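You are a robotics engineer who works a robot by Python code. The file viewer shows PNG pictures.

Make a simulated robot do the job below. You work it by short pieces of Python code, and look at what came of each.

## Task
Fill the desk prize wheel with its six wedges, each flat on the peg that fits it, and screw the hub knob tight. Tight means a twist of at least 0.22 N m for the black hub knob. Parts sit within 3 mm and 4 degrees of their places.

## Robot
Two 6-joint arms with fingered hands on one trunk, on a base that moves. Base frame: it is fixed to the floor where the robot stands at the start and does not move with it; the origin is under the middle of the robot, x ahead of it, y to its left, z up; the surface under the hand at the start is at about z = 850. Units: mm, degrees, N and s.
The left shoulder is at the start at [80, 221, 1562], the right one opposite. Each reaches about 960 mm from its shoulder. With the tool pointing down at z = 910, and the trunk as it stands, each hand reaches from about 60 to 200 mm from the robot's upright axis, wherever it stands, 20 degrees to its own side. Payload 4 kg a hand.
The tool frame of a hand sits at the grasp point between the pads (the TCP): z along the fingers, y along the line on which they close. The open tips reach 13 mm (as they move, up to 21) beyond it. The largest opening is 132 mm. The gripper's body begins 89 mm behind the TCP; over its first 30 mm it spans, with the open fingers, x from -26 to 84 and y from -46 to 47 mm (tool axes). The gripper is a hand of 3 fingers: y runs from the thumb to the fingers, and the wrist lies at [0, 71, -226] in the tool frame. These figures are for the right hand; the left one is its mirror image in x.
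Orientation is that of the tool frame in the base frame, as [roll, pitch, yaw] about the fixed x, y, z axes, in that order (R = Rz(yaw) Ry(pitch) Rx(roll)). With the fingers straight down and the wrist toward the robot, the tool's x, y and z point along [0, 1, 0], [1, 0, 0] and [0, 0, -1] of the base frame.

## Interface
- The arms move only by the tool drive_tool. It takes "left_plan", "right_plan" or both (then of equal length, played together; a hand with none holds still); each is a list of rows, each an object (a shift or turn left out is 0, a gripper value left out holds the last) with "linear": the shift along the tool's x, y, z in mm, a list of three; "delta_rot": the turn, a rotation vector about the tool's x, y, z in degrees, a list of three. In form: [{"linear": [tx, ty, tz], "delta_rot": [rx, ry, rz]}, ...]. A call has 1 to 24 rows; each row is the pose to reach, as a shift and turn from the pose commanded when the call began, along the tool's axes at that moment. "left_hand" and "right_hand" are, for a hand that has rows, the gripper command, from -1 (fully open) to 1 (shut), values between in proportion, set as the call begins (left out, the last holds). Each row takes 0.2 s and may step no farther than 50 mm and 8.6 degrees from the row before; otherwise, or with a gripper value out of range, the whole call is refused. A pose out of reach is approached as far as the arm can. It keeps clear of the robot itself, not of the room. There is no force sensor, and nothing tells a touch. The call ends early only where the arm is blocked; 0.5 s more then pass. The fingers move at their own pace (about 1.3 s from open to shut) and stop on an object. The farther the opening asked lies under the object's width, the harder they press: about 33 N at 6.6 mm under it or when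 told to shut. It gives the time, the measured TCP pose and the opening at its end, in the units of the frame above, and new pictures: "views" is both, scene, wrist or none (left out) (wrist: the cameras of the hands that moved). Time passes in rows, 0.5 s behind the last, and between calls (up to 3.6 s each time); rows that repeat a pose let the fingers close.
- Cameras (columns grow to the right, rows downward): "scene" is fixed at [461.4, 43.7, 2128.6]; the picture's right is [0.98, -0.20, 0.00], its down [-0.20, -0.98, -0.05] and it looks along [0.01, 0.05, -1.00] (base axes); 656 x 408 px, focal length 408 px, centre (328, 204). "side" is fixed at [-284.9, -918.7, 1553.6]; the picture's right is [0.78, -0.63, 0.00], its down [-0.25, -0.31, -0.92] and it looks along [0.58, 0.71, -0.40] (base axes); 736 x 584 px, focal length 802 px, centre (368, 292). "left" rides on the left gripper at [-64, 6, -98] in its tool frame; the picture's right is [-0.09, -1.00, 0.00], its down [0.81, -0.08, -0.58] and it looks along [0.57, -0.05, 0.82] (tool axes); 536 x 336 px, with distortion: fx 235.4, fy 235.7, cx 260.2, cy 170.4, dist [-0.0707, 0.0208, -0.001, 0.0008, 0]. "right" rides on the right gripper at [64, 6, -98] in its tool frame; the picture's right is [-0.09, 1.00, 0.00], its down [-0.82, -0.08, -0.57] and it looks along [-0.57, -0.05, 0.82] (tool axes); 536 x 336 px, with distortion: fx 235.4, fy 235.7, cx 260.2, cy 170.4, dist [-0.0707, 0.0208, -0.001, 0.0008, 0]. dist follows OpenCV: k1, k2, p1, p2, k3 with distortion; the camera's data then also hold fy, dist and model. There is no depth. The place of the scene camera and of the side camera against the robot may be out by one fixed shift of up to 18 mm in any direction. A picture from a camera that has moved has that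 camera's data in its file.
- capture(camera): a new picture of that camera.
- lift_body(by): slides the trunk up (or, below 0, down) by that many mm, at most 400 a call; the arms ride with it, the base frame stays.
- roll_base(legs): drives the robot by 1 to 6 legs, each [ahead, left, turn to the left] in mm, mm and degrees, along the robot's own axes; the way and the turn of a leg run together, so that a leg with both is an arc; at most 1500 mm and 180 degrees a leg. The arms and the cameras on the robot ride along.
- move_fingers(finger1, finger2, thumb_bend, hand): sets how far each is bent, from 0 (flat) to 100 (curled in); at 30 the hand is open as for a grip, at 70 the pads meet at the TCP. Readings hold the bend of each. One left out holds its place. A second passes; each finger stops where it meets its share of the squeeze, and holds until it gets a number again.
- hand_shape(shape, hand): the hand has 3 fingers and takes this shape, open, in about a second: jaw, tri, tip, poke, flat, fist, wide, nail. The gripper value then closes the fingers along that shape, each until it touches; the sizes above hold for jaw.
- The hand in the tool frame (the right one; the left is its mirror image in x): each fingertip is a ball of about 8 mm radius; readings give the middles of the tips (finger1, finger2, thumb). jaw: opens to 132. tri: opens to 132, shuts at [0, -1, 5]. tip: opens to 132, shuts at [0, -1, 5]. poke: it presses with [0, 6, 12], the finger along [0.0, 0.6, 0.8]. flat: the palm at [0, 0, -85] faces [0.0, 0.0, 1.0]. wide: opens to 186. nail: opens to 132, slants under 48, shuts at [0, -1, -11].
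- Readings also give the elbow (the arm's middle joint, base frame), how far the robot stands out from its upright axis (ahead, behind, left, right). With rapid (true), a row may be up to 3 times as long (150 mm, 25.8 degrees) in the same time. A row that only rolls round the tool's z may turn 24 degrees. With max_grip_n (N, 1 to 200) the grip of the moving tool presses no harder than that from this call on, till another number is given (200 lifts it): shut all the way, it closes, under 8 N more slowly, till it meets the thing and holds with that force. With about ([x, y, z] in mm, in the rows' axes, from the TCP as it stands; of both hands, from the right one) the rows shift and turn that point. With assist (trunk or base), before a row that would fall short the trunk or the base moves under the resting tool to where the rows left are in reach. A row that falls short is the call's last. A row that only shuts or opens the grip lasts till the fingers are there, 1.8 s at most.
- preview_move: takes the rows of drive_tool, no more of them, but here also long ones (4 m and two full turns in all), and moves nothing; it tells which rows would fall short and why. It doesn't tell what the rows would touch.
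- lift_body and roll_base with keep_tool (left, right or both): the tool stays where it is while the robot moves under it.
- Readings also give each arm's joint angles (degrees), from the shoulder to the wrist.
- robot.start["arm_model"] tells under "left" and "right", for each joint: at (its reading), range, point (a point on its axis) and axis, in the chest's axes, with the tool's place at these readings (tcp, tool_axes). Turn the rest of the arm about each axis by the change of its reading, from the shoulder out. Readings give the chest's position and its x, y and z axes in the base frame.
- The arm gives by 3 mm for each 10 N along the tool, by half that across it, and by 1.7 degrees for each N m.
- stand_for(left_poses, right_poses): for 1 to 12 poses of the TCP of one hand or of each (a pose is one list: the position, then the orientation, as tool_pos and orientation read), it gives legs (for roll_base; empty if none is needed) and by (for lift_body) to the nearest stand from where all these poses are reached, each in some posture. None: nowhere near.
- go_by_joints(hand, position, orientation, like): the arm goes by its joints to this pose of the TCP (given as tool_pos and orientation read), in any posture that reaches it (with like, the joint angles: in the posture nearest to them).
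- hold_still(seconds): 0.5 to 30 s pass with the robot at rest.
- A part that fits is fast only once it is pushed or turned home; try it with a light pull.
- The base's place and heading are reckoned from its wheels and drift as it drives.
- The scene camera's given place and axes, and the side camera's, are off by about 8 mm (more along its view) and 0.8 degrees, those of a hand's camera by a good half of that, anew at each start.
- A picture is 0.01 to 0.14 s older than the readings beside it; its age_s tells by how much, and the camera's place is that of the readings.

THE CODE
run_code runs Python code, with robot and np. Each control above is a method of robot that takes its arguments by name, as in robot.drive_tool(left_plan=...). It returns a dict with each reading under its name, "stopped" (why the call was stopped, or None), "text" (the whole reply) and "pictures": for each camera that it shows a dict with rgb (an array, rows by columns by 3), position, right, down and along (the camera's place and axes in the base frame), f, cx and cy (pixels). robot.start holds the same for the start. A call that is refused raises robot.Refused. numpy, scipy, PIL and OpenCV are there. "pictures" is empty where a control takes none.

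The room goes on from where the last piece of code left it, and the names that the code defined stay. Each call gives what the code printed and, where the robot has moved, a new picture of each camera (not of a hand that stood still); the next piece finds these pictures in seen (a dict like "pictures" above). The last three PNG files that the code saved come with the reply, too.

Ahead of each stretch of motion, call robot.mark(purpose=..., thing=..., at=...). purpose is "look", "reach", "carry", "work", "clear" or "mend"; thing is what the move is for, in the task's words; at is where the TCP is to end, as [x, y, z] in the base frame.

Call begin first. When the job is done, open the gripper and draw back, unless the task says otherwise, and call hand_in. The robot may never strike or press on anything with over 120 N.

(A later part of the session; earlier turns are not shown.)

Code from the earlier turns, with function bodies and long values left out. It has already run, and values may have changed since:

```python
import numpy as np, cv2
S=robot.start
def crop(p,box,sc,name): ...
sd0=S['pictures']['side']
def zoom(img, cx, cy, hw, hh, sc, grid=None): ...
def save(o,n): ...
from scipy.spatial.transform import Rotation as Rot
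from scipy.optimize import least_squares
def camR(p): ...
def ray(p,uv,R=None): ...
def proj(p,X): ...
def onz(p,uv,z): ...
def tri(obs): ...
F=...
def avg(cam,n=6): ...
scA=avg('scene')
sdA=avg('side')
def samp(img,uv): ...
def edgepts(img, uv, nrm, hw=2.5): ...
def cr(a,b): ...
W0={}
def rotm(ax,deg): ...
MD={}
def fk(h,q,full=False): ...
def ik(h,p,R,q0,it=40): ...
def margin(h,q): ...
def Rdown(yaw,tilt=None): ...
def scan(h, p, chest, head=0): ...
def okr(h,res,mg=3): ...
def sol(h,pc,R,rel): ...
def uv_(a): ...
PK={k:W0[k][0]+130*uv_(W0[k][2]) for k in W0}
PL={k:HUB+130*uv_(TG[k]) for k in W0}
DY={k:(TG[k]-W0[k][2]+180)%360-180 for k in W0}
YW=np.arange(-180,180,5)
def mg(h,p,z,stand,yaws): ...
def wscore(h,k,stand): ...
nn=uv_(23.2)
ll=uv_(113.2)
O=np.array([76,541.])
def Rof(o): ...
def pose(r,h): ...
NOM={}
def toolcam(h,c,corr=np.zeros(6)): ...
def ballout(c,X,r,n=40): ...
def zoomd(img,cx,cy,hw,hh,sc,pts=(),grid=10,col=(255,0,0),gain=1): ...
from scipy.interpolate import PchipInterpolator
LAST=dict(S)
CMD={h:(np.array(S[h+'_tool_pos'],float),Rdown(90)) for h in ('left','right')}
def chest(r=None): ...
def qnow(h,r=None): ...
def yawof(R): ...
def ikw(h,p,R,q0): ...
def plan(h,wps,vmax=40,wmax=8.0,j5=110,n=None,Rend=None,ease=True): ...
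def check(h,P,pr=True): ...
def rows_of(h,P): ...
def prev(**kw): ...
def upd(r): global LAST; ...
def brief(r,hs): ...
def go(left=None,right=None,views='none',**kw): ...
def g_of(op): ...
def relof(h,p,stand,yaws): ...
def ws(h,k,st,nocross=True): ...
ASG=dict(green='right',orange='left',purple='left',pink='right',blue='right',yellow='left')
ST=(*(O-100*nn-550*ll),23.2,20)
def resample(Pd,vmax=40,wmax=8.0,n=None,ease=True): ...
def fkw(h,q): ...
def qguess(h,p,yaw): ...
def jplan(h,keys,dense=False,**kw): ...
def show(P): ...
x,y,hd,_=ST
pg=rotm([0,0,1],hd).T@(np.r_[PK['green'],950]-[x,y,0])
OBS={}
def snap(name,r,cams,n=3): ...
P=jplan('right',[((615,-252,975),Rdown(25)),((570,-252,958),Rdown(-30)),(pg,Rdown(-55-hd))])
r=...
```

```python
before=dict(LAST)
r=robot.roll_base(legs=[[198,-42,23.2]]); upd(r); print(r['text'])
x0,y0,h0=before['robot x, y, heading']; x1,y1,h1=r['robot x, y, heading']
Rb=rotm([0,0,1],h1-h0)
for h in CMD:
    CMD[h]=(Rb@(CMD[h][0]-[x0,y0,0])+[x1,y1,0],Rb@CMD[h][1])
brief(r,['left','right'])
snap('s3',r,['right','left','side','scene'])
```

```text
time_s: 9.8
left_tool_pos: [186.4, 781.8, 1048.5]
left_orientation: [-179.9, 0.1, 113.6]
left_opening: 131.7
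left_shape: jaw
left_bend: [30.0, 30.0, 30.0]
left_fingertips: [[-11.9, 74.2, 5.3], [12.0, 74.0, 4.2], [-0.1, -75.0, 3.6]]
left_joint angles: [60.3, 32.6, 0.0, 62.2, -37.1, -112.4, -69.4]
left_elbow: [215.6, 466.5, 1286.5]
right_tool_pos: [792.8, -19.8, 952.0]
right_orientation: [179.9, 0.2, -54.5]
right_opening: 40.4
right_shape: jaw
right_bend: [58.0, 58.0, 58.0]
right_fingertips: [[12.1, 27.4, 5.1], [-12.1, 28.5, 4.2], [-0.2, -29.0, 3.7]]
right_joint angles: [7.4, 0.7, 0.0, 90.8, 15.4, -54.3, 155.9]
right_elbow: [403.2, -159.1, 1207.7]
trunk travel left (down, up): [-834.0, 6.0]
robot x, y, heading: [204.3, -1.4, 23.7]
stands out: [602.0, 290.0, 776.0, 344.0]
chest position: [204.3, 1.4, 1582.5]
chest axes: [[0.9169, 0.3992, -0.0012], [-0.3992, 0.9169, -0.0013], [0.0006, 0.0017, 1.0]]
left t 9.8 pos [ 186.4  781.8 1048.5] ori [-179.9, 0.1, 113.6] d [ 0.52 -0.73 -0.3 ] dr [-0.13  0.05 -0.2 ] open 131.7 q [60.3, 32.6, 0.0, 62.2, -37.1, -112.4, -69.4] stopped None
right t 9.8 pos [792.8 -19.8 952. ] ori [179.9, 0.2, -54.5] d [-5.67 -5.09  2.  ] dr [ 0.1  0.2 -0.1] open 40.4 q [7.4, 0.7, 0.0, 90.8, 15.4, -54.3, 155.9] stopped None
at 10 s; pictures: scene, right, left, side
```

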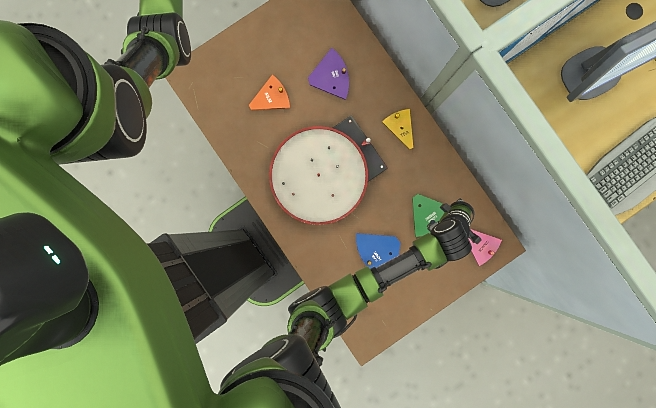

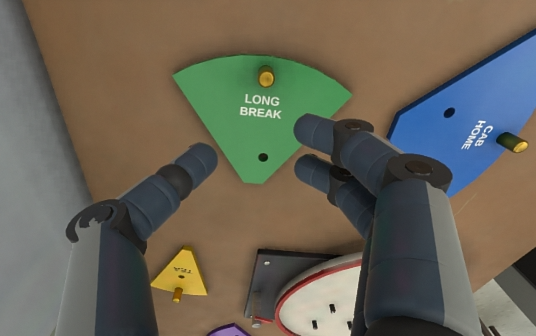

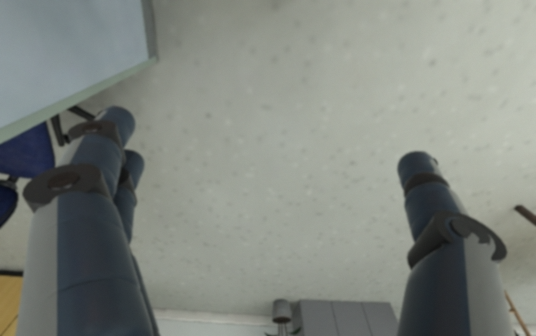

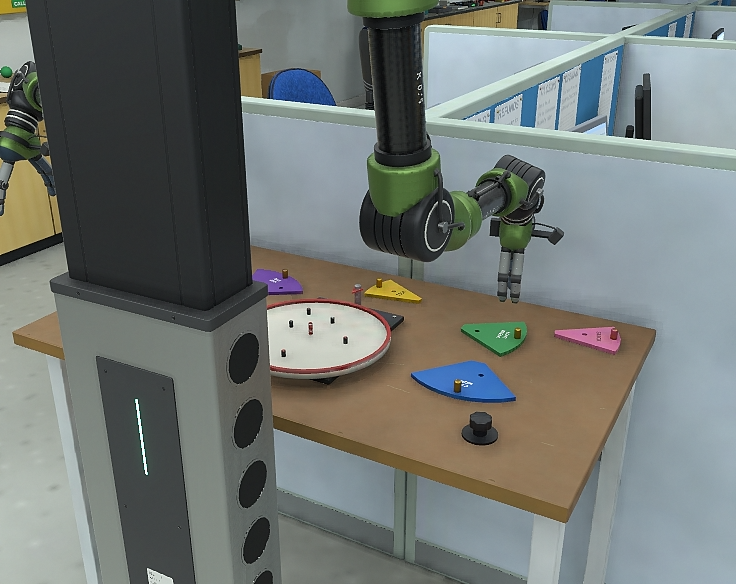

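```python
c3=OBS['s3']['right']; c2=OBS['s2']['right']
save(zoomd(c3,265,120,100,75,7,gain=1.3),'a.png')
save(np.vstack([np.hstack([zoomd(c3,260,290,115,46,4.0,gain=1.4),zoomd(c3,480,130,60,46,4,gain=1.4)]),
 np.hstack([zoomd(c2,115,215,115,65,4.0,gain=1.4),zoomd(c2,270,130,60,65,4,gain=1.4)])]),'b.png')
for k in ('s0','s1','s2','s3'):
    for h in ('right','left'):
        if h in OBS[k]:
            p,R=pose(OBS[k]['r'],h); c=OBS[k][h]
            print(k,h,R.T@(c['position']-p),np.degrees(Rot.from_matrix(R.T@camR(c)@NOM[h][1].T).as_rotvec()))
save(np.hstack([zoomd(OBS['s3']['side'],510,290,30,25,8),zoomd(OBS['s2']['side'],505,385,30,25,8),zoomd(OBS['s1']['side'],555,325,45,25,8)]),'c.png')
```

```text
s0 right [ 63.83   4.9  -97.61] [0. 0. 0.]
s0 left [-64.27   3.87 -97.08] [0. 0. 0.]
s1 right [ 65.03   5.4  -97.61] [ 0.14 -0.02 -0.06]
s1 left [-62.87   5.2  -96.39] [-0.    0.02 -0.05]
s2 right [ 63.9    5.33 -95.31] [-0.16 -0.   -0.09]
s3 right [ 63.34   5.43 -97.21] [-0.12 -0.08 -0.04]
s3 left [-64.37   4.41 -98.  ] [-0.16  0.02  0.03]
at 10 s; pictures: a.png, b.png, c.png
```

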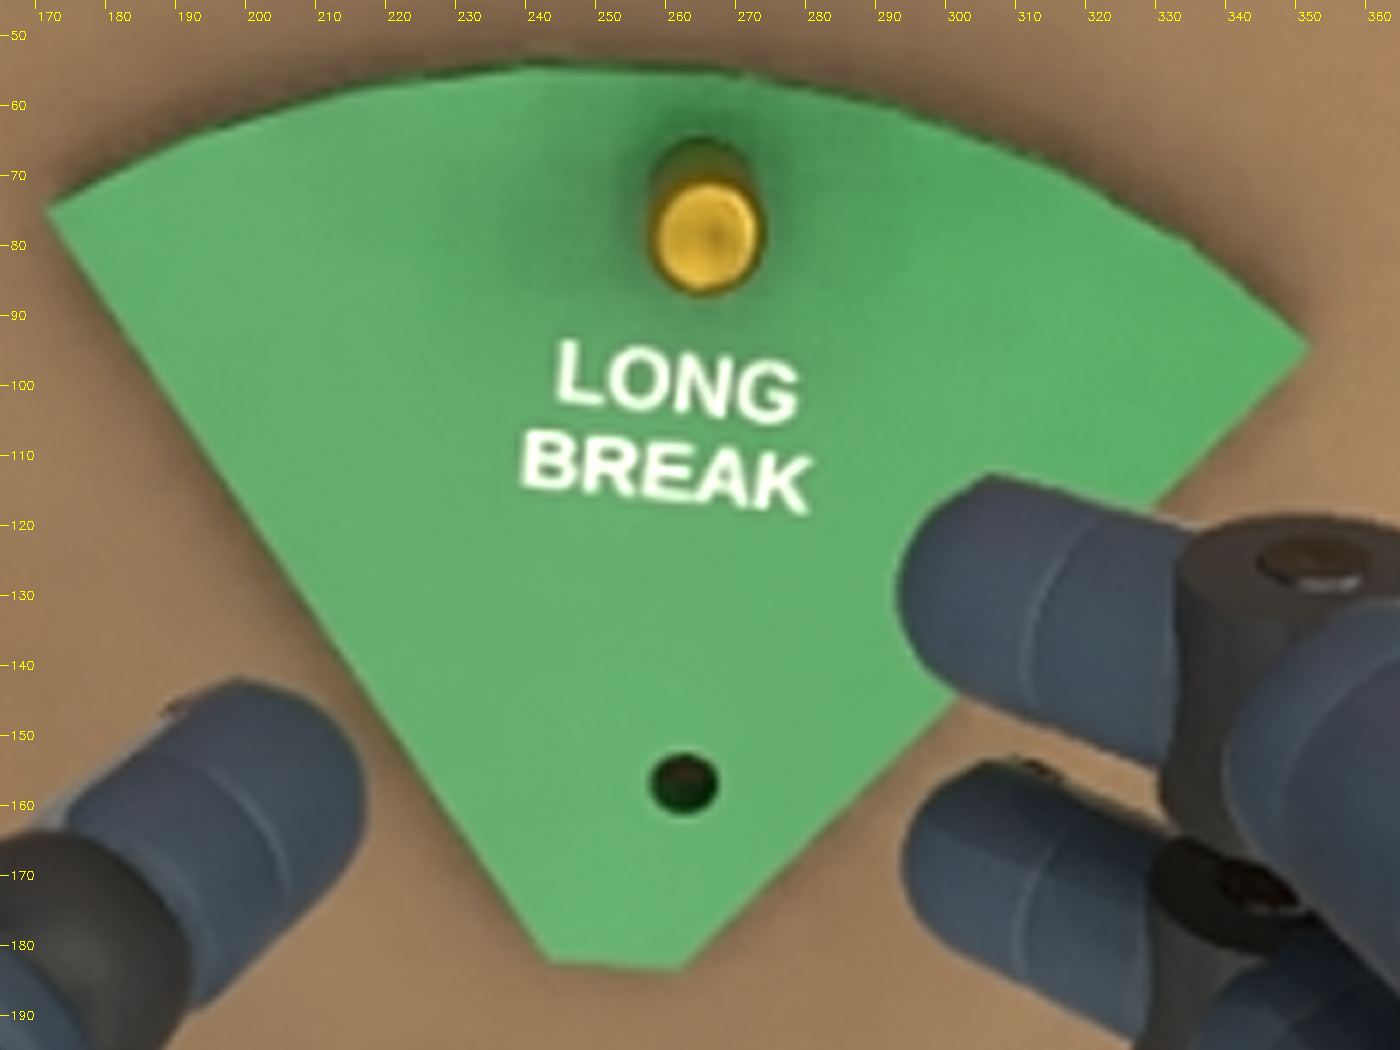

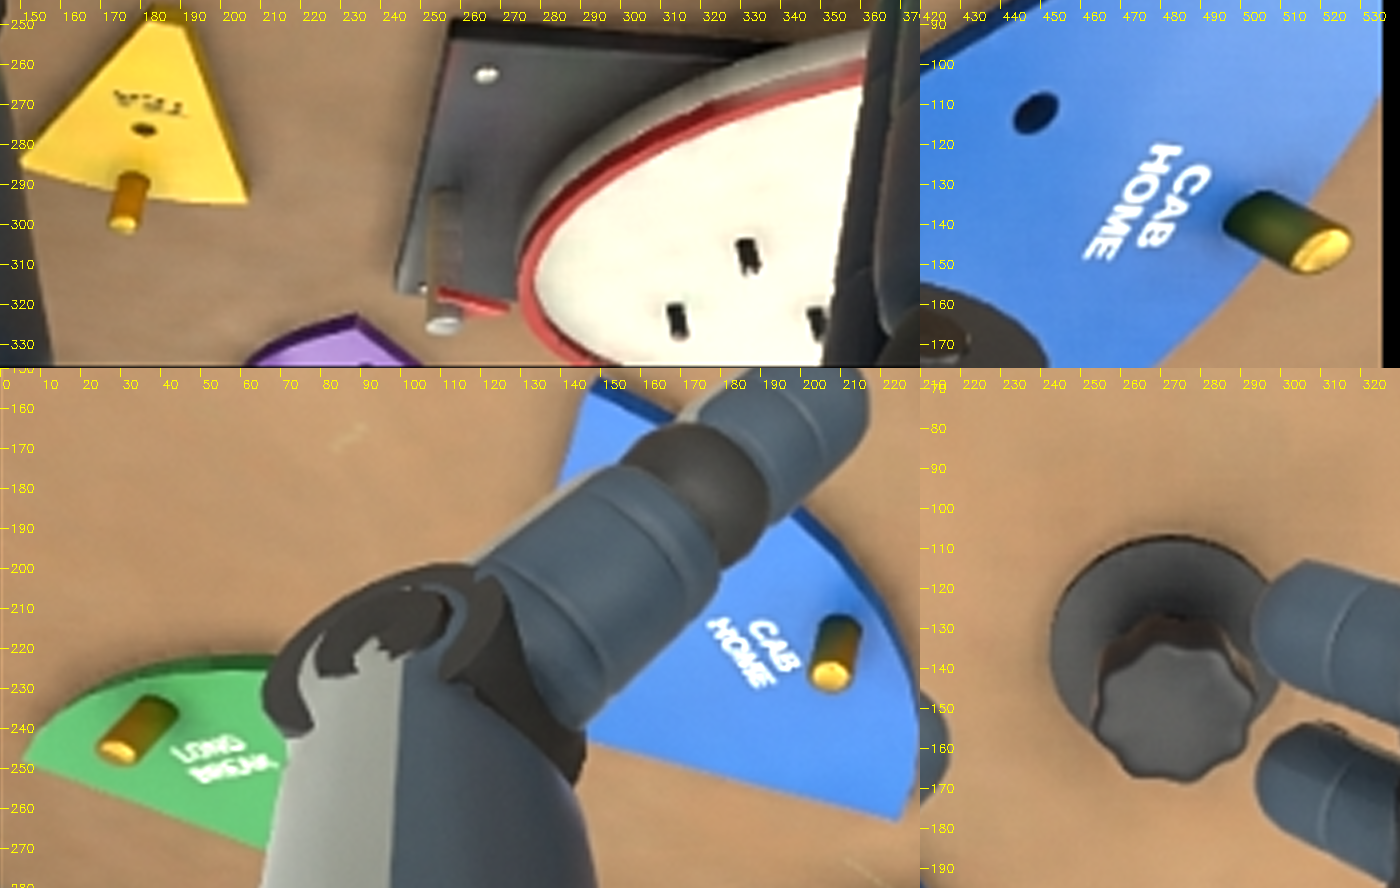

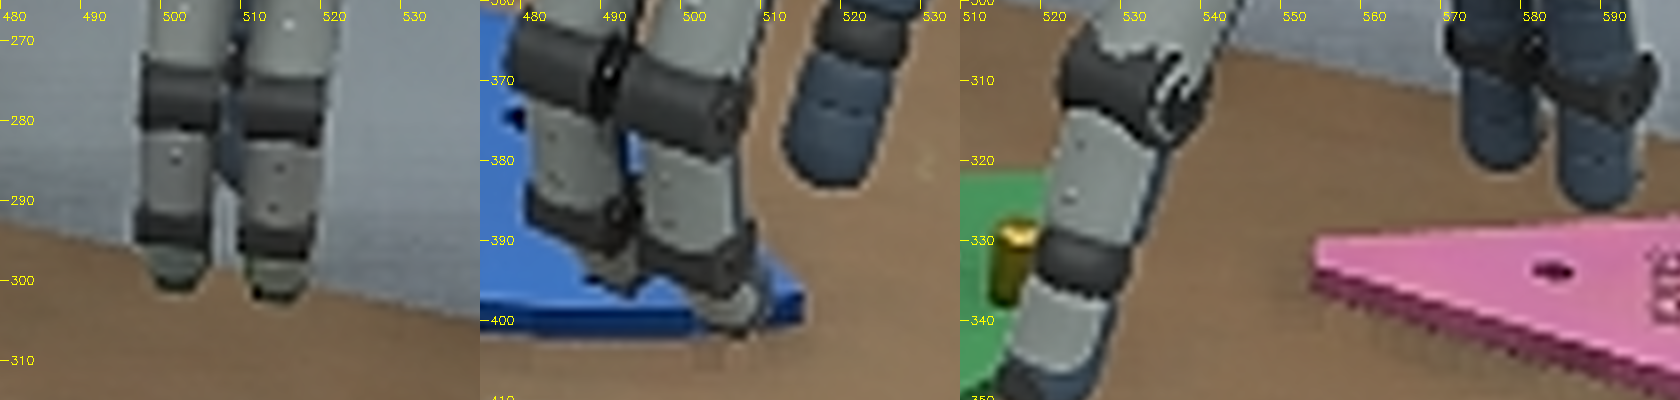

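```python
CAMT={'right':np.array([64.0,5.5,-97.5]),'left':np.array([-64.0,5.5,-97.5])}
Rm=np.diag([-1,1,1.])
_R=Rot.from_rotvec(np.radians([-0.04,-0.02,-0.04])).as_matrix()@NOM['right'][1]
NOM={'right':(CAMT['right'],_R),'left':(CAMT['left'],Rot.from_rotvec(np.radians([-0.05,0.01,0])).as_matrix()@NOM['left'][1])}
def rv(v): return Rot.from_rotvec(np.radians(v)).as_matrix()
def setcam(c,t,R):
    q=dict(c); q.update(position=t,right=R[:,0],down=R[:,1],along=R[:,2]); return q
def toolpose(o,h):
    # mean of the tool reading and what the picture's camera data imply
    p,R=pose(o['r'],h)
    if h in o:
        R2=camR(o[h])@NOM[h][1].T; R=Rot.from_matrix([R,R2]).mean().as_matrix(); p=(p+o[h]['position']-R@NOM[h][0])/2
    return p,R
PRE={'s0','s1','s2'}
# observations: (view, cam, point, u, v, sigma)
OB=[]
for k,(u,v) in F.items(): OB+=[('s0','scene',k,*u,0.35),('s0','side',k,*v,0.45)]
OB+=[('s0','scene','pi_hole',477.1,239.5,.35),('s0','side','pi_hole',584.1,333.8,.45),('s0','scene','gr_c2',454,207.8,.5)]
for k,u in dict(gr_pin=(265.9,78.8),gr_hole=(262.7,157.0),gr_c1=(352.2,94.6),gr_c2=(171.3,75.2),ye_hole=(181,276.3),ye_pin=(175.9,299.8),ye_c1=(206.8,294.6),ye_c2=(149.8,284.4),screw=(266.4,262.5),ptr=(255.7,325.3),pegC=(314.6,327.3),pegD=(332.8,311.3),bl_hole=(449,112.2),bl_pin=(521.3,146)).items(): OB.append(('s3','right',k,*u,0.4))
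for k,u in dict(gr_pin=(29.2,245.6),bl_pin=(207.8,226.8),bl_c1=(225.3,263.3),knob=(273.7,150.8)).items(): OB.append(('s2','right',k,*u,0.6))
OB+=[('s0','right','knob',114.5,73,.8)]
TIP=[('s3','right','right',2,201,158.5,1.5),('s3','right','right',0,310,129.5,1.5),('s3','right','right',1,309.5,168.5,1.5),
('s0','right','right',2,120.5,165.5,1.5),('s0','right','right',0,404,123,1.5),('s0','right','right',1,394,162,1.5),
('s0','left','left',0,115,123.5,1.5),('s0','left','left',1,126,164,1.5),('s0','left','left',2,414,166.5,1.5),
('s1','side','right',0,577.3,316.8,.8),('s1','side','right',1,589.7,321.3,.8),('s0','side','right',2,519.9,357.9,.8),('s2','side','right',2,518.5,377.8,.8),
('s3','side','right',1,501.7,297,.8),('s3','side','right',0,514.3,298,.8)]
def zclass(k):
    if k.endswith('_pin'): return 'pin'
    if k[:3] in('or_','pu_','ye_','gr_','pi_','bl_'): return 'top'
    if k.startswith('peg'): return 'peg'
    if k.startswith('tb'): return 'tab'
    return k
CAL={}
def BA(OB,TIP,verbose=True,sigp=0.5,sigr=0.1):
    pts=sorted({o[2] for o in OB}); zc=sorted({zclass(k) for k in pts})
    views=sorted({(o[0],o[1]) for o in OB if o[1] in('left','right')}|{(t[0],t[2]) for t in TIP})
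    ix={};n=0
    for k,m in [('scene',6),('side',6),('right',6),('left',6),('odo',3),('shift',3)]+[(v,6) for v in views]+[('P'+k,2) for k in pts]+[('Z'+k,1) for k in zc]: ix[k]=slice(n,n+m); n+=m
    x0=np.zeros(n); TP={v:toolpose(OBS[v[0]],v[1]) for v in views}
    for k in pts:
        o=[o for o in OB if o[2]==k][0]; z={'pin':876,'top':857,'peg':890,'tab':850}.get(zclass(k),885); x0[ix['Z'+zclass(k)]]=z
        x0[ix['P'+k]]=onz(OBS[o[0]][o[1]],o[3:5],z)[:2]
    def tp(x,v):
        p,R=TP[v]; d=x[ix[v]]; p=p+d[:3]; R=rv(d[3:])@R
        if v[0] in PRE:
            o=x[ix['odo']]; Ro=rotm([0,0,1],o[2]); p=Ro@(p-[100,0,0])+[100+o[0],o[1],0]; R=Ro@R
        return p,R
    def cam(x,v,c):
        d=x[ix[c]]
        if c in('scene','side'):
            b=S['pictures'][c]; return setcam(b,b['position']+d[:3]+x[ix['shift']],rv(d[3:])@camR(b))
        p,R=tp(x,(v,c)); return setcam(OBS[v][c],p+R@(NOM[c][0]+d[:3]),R@rv(d[3:])@NOM[c][1])
    grp={}
    for i,o in enumerate(OB): grp.setdefault((o[0] if o[1] in('left','right') else 's0',o[1]),[]).append(o)
    def res(x,det=False):
        r=[];D=[]
        for (v,c),os_ in grp.items():
            X=np.array([np.r_[x[ix['P'+o[2]]],x[ix['Z'+zclass(o[2])]]] for o in os_]); A=np.array([o[3:6] for o in os_])
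            e=proj(cam(x,v,c),X)-A[:,:2]; r.append((e/A[:,2:]).ravel())
            if det: D+=[(v,c,o[2],ee) for o,ee in zip(os_,e)]
        for v,c,h,i,u,w,s in TIP:
            p,R=tp(x,(v,h)); e=proj(cam(x,v,c),p+R@np.array(OBS[v]['r'][h+'_fingertips'][i]))-[u,w]; r.append(e/s)
            if det: D.append((v,c,'tip%d'%i,e))
        for c in('scene','side'): r.append(x[ix[c]]/[7,7,7,.6,.6,.6])
        for c in('right','left'): r.append(x[ix[c]]/[3.5,3.5,3.5,.4,.4,.4])
        r.append(x[ix['odo']]/[4,4,.6]); r.append(x[ix['shift']]/8)
        for v in views: r.append(x[ix[v]]/([sigp]*3+[sigr]*3))
        return D if det else np.concatenate(r)
    s=least_squares(res,x0,loss='soft_l1',f_scale=2,x_scale='jac'); x=s.x
    sd=np.sqrt(np.diag(np.linalg.pinv(s.jac.T@s.jac)))
    CAL.update({c:x[ix[c]] for c in('right','left')}); CAL['sc']=cam(x,'s0','scene'); CAL['sd']=cam(x,'s0','side')
    CAL['P']={k:np.r_[x[ix['P'+k]],x[ix['Z'+zclass(k)]]] for k in pts}; CAL['tp']={v:tp(x,v) for v in views}
    if verbose:
        for k in ['scene','side','shift','right','left','odo']+['Z'+k for k in zc]: print(k,x[ix[k]],'+-',sd[ix[k]])
        print('cost',s.cost,len(s.fun)); print('big',[(v,c,k,e.round(1).tolist()) for v,c,k,e in res(x,True) if np.abs(e).max()>0.8])
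        for k in pts:
            if 'pin' in k or k in('hub','knob'): print(k,CAL['P'][k],sd[ix['P'+k]])
BA(OB,TIP)
```

```text
scene [13.1   0.99 -8.92 -0.46  0.55 -0.74] +- [7.74 5.74 5.62 0.28 0.34 0.21]
side [-3.8  -4.12  5.89 -0.12  0.16  0.13] +- [5.98 5.73 5.1  0.08 0.1  0.21]
shift [ 8.79 -3.99 -2.77] +- [6.56 5.6  5.47]
right [-1.59  2.7  -3.46  0.14  0.29 -0.29] +- [0.53 0.52 0.64 0.13 0.17 0.2 ]
left [ 3.41  5.01  2.44 -0.06  0.07  0.36] +- [0.89 1.23 0.84 0.37 0.39 0.34]
odo [-1.33  0.37  0.21] +- [1.56 2.14 0.21]
Zhub [903.3] +- [1.41]
Zknob [880.62] +- [1.02]
Zpeg [892.01] +- [1.08]
Zpin [876.2] +- [1.]
Zptr [910.98] +- [1.14]
Zscrew [862.92] +- [1.25]
Ztop [857.74] +- [1.04]
cost 465.5853402039777 254
big [('s0', 'scene', 'pegC', [2.9, -7.9]), ('s0', 'scene', 'pegD', [10.3, -23.8]), ('s0', 'side', 'pegC', [-0.7, -6.5]), ('s0', 'side', 'pegD', [-1.1, -18.5]), ('s3', 'right', 'pegC', [1.8, -10.5]), ('s3', 'right', 'pegD', [1.3, -5.2]), ('s3', 'right', 'tip0', [-0.7, -1.4]), ('s3', 'right', 'tip1', [0.8, 1.1]), ('s0', 'right', 'tip2', [-0.6, -1.4]), ('s0', 'right', 'tip0', [1.0, -0.4]), ('s0', 'right', 'tip1', [-2.0, 0.5]), ('s0', 'left', 'tip0', [0.0, -1.9]), ('s0', 'left', 'tip1', [0.3, 1.3]), ('s1', 'side', 'tip0', [0.1, -1.0])]
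bl_pin [ 570.74 -110.01  876.2 ] [1.4  1.08]
gr_pin [797.87 -40.35 876.2 ] [0.67 0.68]
hub [474.67 181.74 903.3 ] [2.01 1.95]
knob [ 514.07 -215.92  880.62] [1.77 1.48]
or_pin [414.85 468.59 876.2 ] [2.68 3.08]
pi_pin [ 938.6  -157.45  876.2 ] [1.49 1.32]
pu_pin [618.24 486.59 876.2 ] [2.24 2.97]
ye_pin [748.45 313.61 876.2 ] [1.41 2.09]
at 10 s; pictures: none, as the robot has not moved
```

```python
OB=[o for o in OB if not(o[0]=='s3' and o[2].startswith('peg'))]
OB+=[('s3','right','pegC',332.8,311.3,.6),('s3','right','pegA',314.6,327.3,.6)]
BA(OB,TIP)
def tcam(h,c=None):
    d=CAL[h]; return setcam(c or S['pictures'][h],NOM[h][0]+d[:3],rv(d[3:])@NOM[h][1])
def wcam(name,h):
    o=OBS[name]; p,R=CAL['tp'].get((name,h)) or toolpose(o,h); d=CAL[h]
    return setcam(o[h],p+R@(NOM[h][0]+d[:3]),R@rv(d[3:])@NOM[h][1])
c=wcam('s3','right'); zt=CAL['P']['gr_hole'][2]
Pq=onz(c,[(243.8,182.4),(171.3,75.2),(352.2,94.6),(262.2,183.6),(262.7,157),(257.7,157),(267.7,157),(265,71.5)],zt); print(Pq)
print('pin dia',np.linalg.norm(np.diff(onz(c,[(257.2,78.5),(274.5,78.5)],876),axis=0)),'hole dia',np.linalg.norm(Pq[5]-Pq[6]))
print(pose(LAST,'right'))
```

```text
scene [ 5.28 -1.47 -8.38 -0.27  0.03 -0.67] +- [5.98 5.65 5.47 0.26 0.28 0.2 ]
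side [-1.65 -3.01  4.   -0.07 -0.02  0.15] +- [5.57 5.63 4.94 0.07 0.1  0.21]
shift [ 4.48 -6.16 -4.53] +- [5.82 5.61 5.41]
right [-0.72  2.36 -3.24 -0.04 -0.04 -0.19] +- [0.49 0.5  0.63 0.11 0.15 0.19]
left [ 3.41  5.01  2.44 -0.06  0.07  0.36] +- [0.89 1.23 0.84 0.37 0.39 0.34]
odo [-2.4  -0.46  0.26] +- [1.54 2.12 0.21]
Zhub [903.51] +- [1.4]
Zknob [880.53] +- [1.]
Zpeg [891.73] +- [0.99]
Zpin [876.8] +- [0.95]
Zptr [912.15] +- [1.04]
Zscrew [863.84] +- [1.18]
Ztop [858.33] +- [1.]
cost 24.800905755688063 254
big [('s3', 'right', 'tip2', [0.6, 1.2]), ('s3', 'right', 'tip0', [-0.6, -1.1]), ('s3', 'right', 'tip1', [0.9, 1.1]), ('s0', 'right', 'tip0', [0.8, -0.4]), ('s0', 'right', 'tip1', [-2.2, 0.3]), ('s0', 'left', 'tip0', [0.0, -1.9]), ('s0', 'left', 'tip1', [0.3, 1.3]), ('s1', 'side', 'tip0', [0.1, -0.8])]
bl_pin [ 569.74 -109.93  876.8 ] [1.37 1.05]
gr_pin [797.6  -40.45 876.8 ] [0.66 0.68]
hub [473.57 180.99 903.51] [1.97 1.9 ]
knob [ 513.37 -216.2   880.53] [1.74 1.47]
or_pin [413.66 467.55 876.8 ] [2.63 3.  ]
pi_pin [ 938.65 -157.31  876.8 ] [1.46 1.29]
pu_pin [617.28 486.51 876.8 ] [2.18 2.92]
ye_pin [748.47 314.35 876.8 ] [1.39 2.06]
[[760.52  64.99 858.33]
 [861.85  -1.52 858.33]
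 [726.21 -62.67 858.33]
 [743.01  56.62 858.33]
 [759.4   27.97 858.33]
 [763.61  30.42 858.33]
 [755.2   25.51 858.33]
 [798.33 -41.14 858.33]]
pin dia 12.570994977345135 hole dia 9.733039153866068
(array([792.8, -19.8, 952. ]), array([[ 0.58, -0.81, -0.  ],
       [-0.81, -0.58,  0.  ],
       [-0.  ,  0.  , -1.  ]]))
at 10 s; pictures: none, as the robot has not moved
```

```python
def rebase(h,name=None):
    CMD[h]=toolpose(OBS[name],h) if name else pose(LAST,h)
rebase('right','s3')
def grasp_pt(pin,yaw,z): return np.r_[pin[:2]-2.7*Rdown(yaw)[:2,1],z]
G=grasp_pt(CAL['P']['gr_pin'],-55,874.5); print(G)
robot.mark(purpose='reach',thing='green wedge',at=G.tolist())
P=plan('right',[(*G[:2],905,-55),(*G,-55)],vmax=20); show(P); check('right',P)
r=go(right=P); snap('g1',r,['right','side'])
c=wcam('g1','right'); pin=CAL['P']['gr_pin']; t=np.linspace(0,2*np.pi,24,endpoint=False)
def circ(c,r,n=24):
    t=np.linspace(0,2*np.pi,n,endpoint=False); return np.array(c)+r*np.c_[np.cos(t),np.sin(t),0*t]
save(zoomd(c,260,160,110,90,6,[proj(c,circ(pin,6)),proj(c,circ(pin-[0,0,18.3],6)),proj(c,circ(CAL['P']['gr_hole'],4.8))],gain=1.3),'a.png')
save(zoomd(OBS['g1']['side'],505,325,50,35,10),'b.png')
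```

```text
[799.81 -38.9  874.5 ]
794,-24,943 y-54 t0 | 797,-32,928 y-54 t0 | 799,-38,912 y-54 t0 | 799,-38,895 y-54 t0 | 799,-38,880 y-54 t0 | 799,-38,874 y-55 t0
right 6 rows; qmin [  8.   1.  74.  16. -53. 148.] qmax [ 10.   4.  89.  20. -42. 155.] err 0.0 tilt 0.2 end [ 10.   4.  74.  20. -42. 148.] dq [1. 1. 4. 1. 3. 2.]
right t 11.5 pos [799.9 -38.8 874.8] ori [179.8, 0.2, -55.0] d [0.09 0.1  0.3 ] dr [0.05 0.28 0.  ] open 40.4 q [10.2, 3.5, 0.0, 74.6, 20.9, -42.2, 147.3] stopped None
at 11 s; pictures: scene, right, side, a.png, b.png
```

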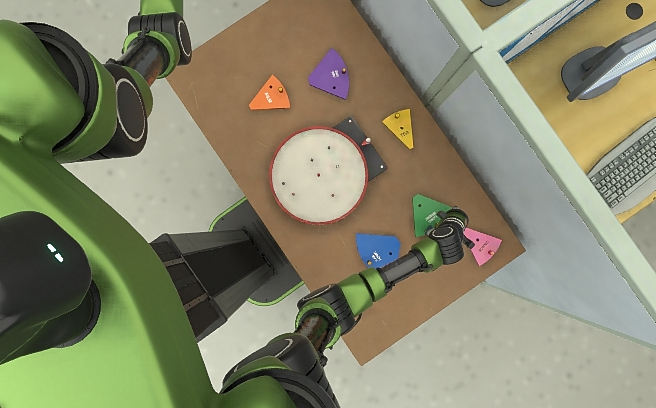

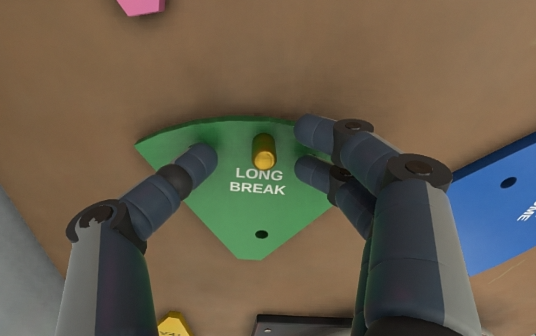

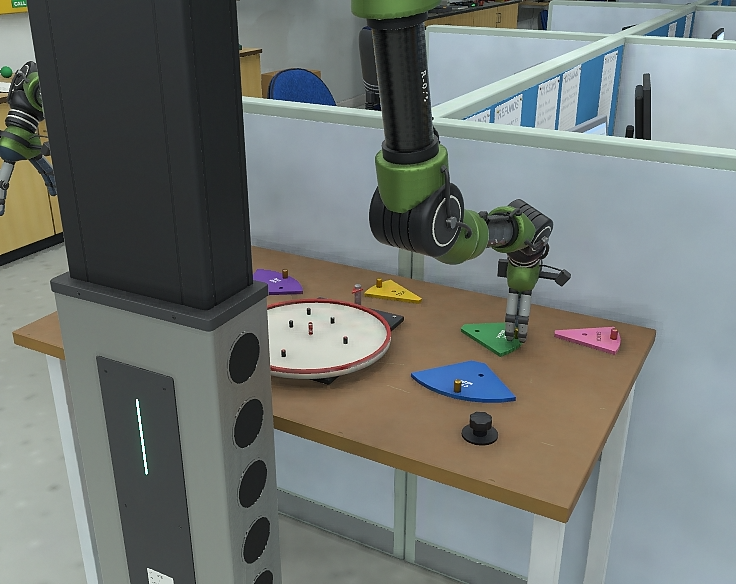

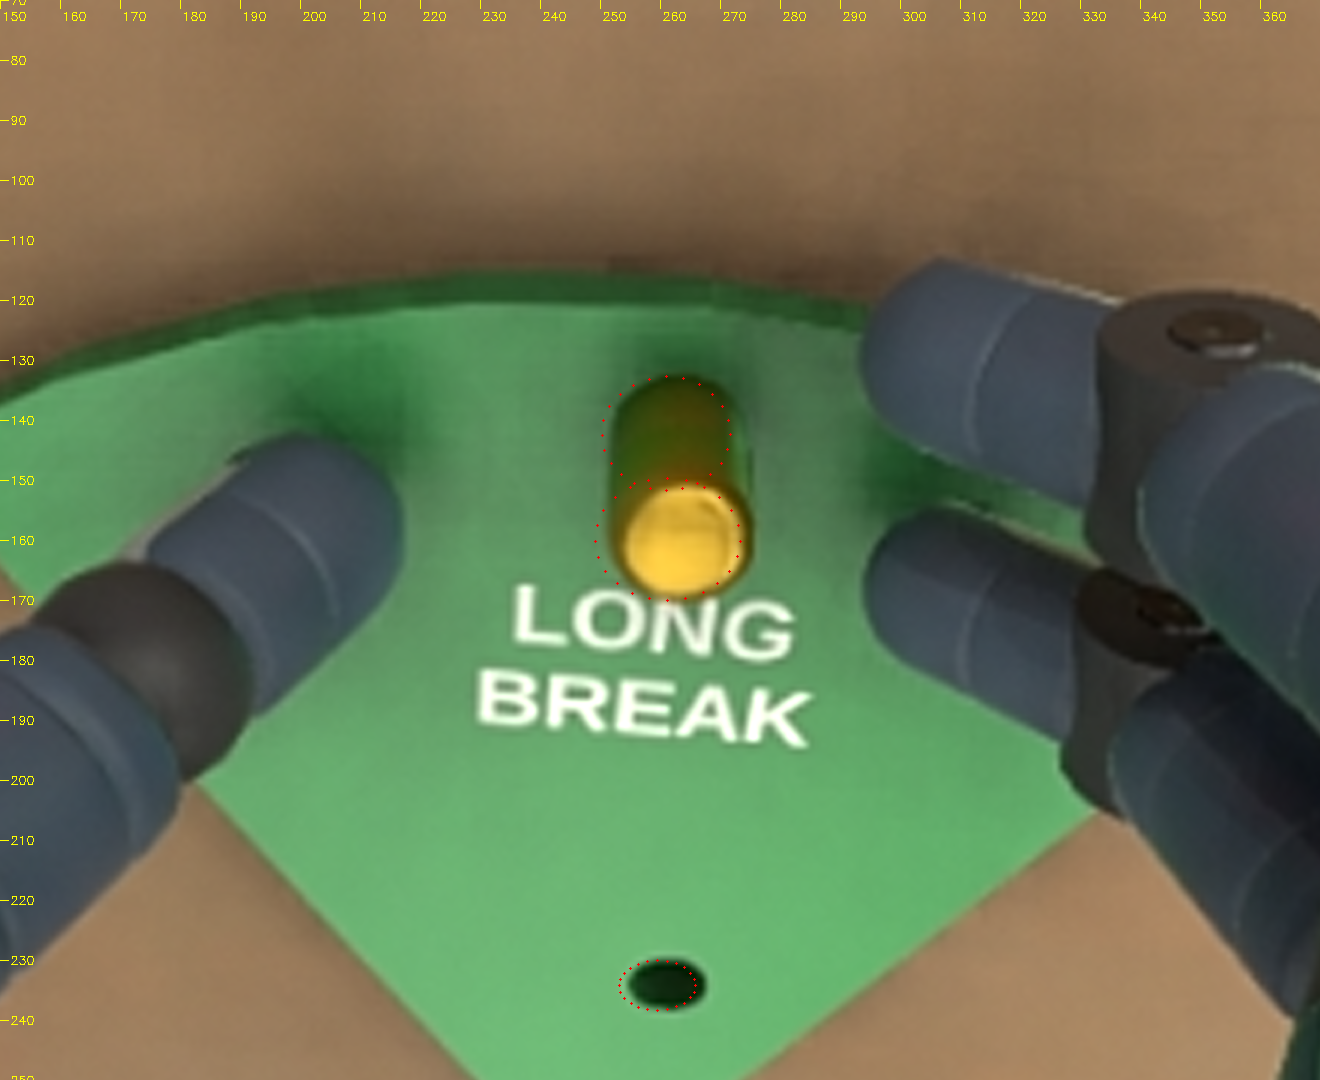

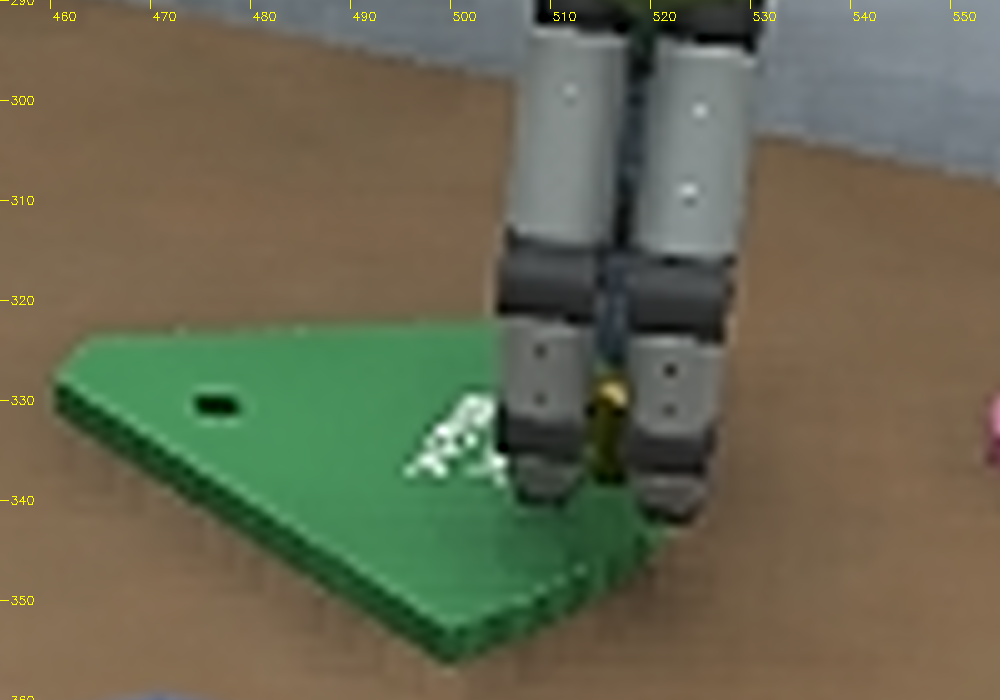

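```python
r=go(right=[CMD['right']],right_hand=1,max_grip_n=20); print(r['right_fingertips'],r['right_bend'])
snap('g2',r,['right','side'])
c=wcam('g2','right')
save(zoomd(c,260,170,130,100,5,[proj(c,circ(pin,6)),proj(c,circ(CAL['P']['gr_hole'],4.8))],gain=1.3),'a.png')
```

```text
right t 13.9 pos [800.4 -39.4 872.8] ori [179.8, 0.2, -55.0] d [ 0.59 -0.5  -1.7 ] dr [0.05 0.28 0.  ] open 2.6 q [10.2, 3.6, 0.0, 74.4, 20.9, -42.0, 147.3] stopped None
[[11.5, 5.3, 1.9], [-12.3, 4.8, 2.8], [0.0, -1.2, 0.0]] [72.0, 72.0, 76.0]
at 14 s; pictures: scene, right, side, a.png
```

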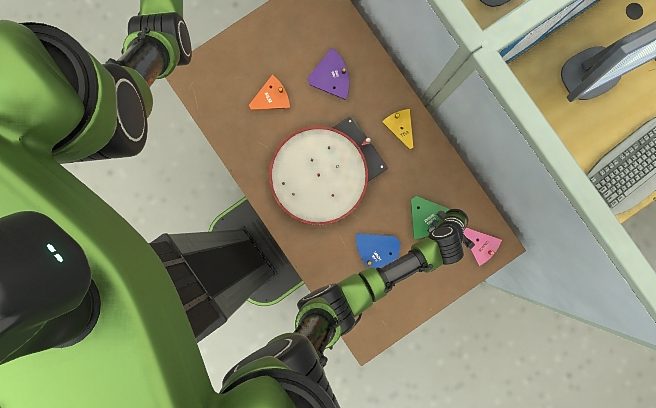

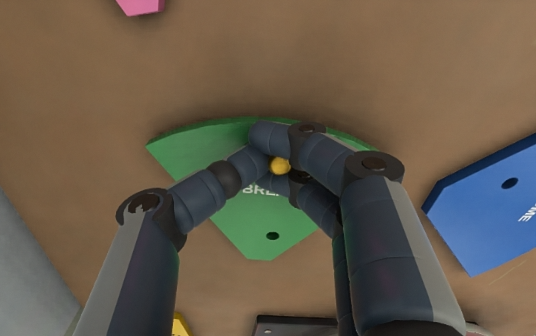

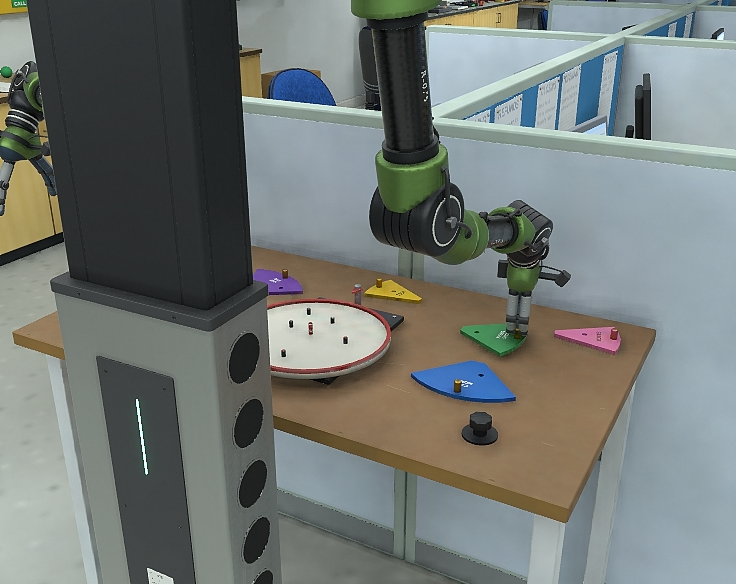

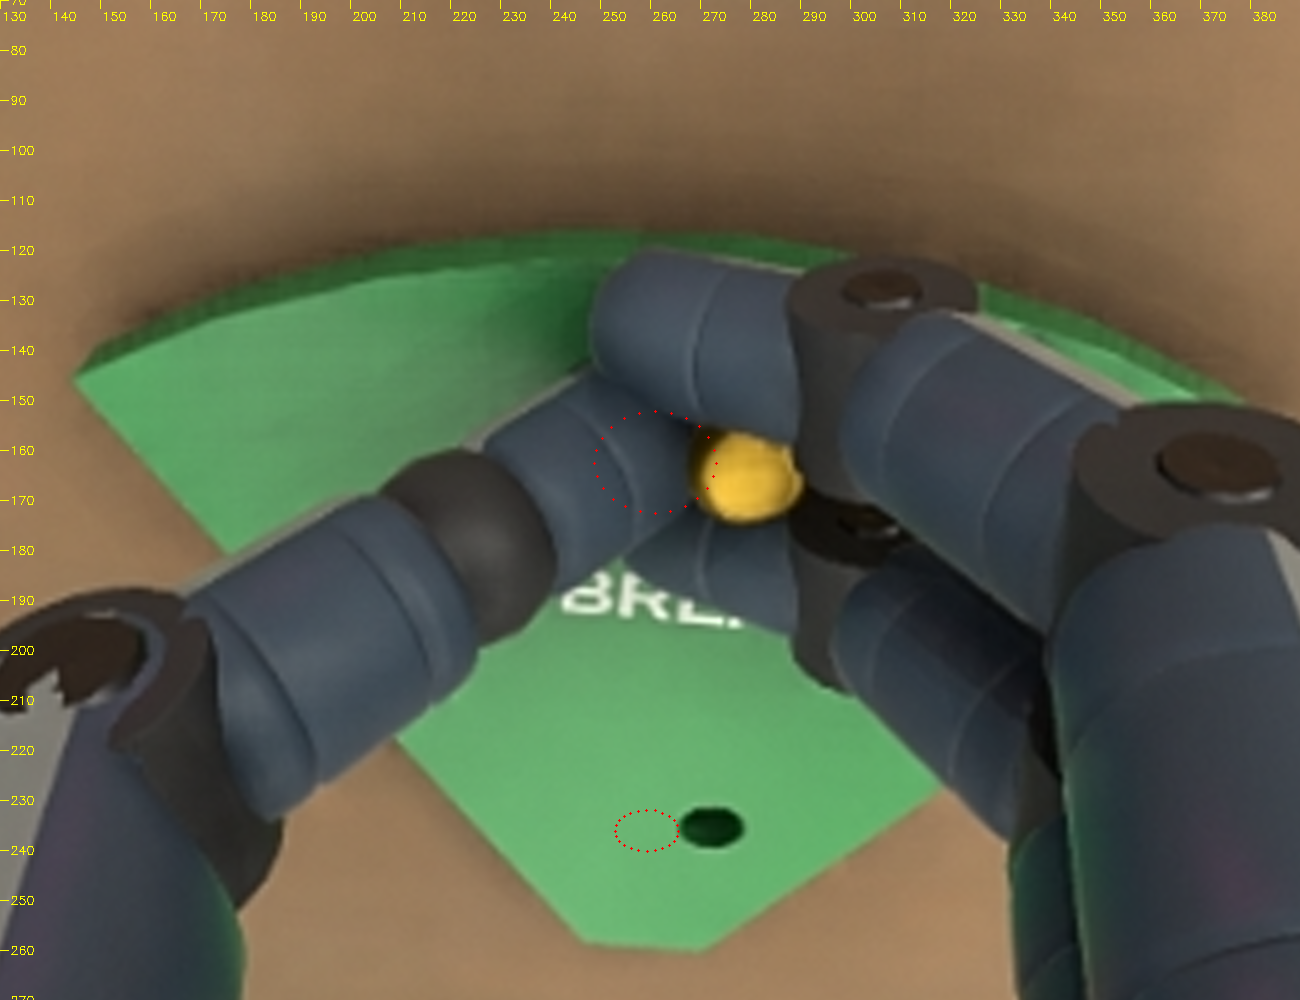

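```python
robot.mark(purpose='mend',thing='green wedge',at=CMD['right'][0].tolist())
r=go(right=[CMD['right']],right_hand=g_of(26)); print(r['right_fingertips'],r['right_bend'])
snap('g3',r,['right','side'])
for k in ('g1','g2','g3'):
    p,R=pose(OBS[k]['r'],'right'); c=OBS[k]['right']; print(k,p,c['position']-R@NOM['right'][0],OBS[k]['r']['chest position'])
c=wcam('g3','right')
save(zoomd(c,260,170,130,100,5,[proj(c,circ(pin,6)),proj(c,circ(CAL['P']['gr_hole'],4.8))],gain=1.3),'a.png')
save(np.hstack([zoomd(OBS[k]['side'],505,330,35,28,10) for k in('g2','g3')]),'b.png')
```

```text
right t 14.9 pos [800.7 -39.3 873.3] ori [179.9, 0.2, -55.0] d [ 0.89 -0.4  -1.2 ] dr [0.11 0.2  0.  ] open 29.3 q [10.2, 3.5, 0.0, 74.5, 21.0, -42.0, 147.2] stopped None
[[11.2, 24.6, 5.0], [-11.3, 23.6, 5.0], [0.4, -22.1, 4.4]] [60.0, 60.0, 62.0]
g1 [799.9 -38.8 874.8] [799.12 -38.34 874.51] [204.1, 2.6, 1580.8]
g2 [800.4 -39.4 872.8] [799.12 -38.94 874.11] [203.9, 2.6, 1580.8]
g3 [800.7 -39.3 873.3] [800.26 -38.74 874.71] [203.8, 2.6, 1580.8]
at 15 s; pictures: scene, right, side, a.png, b.png
```

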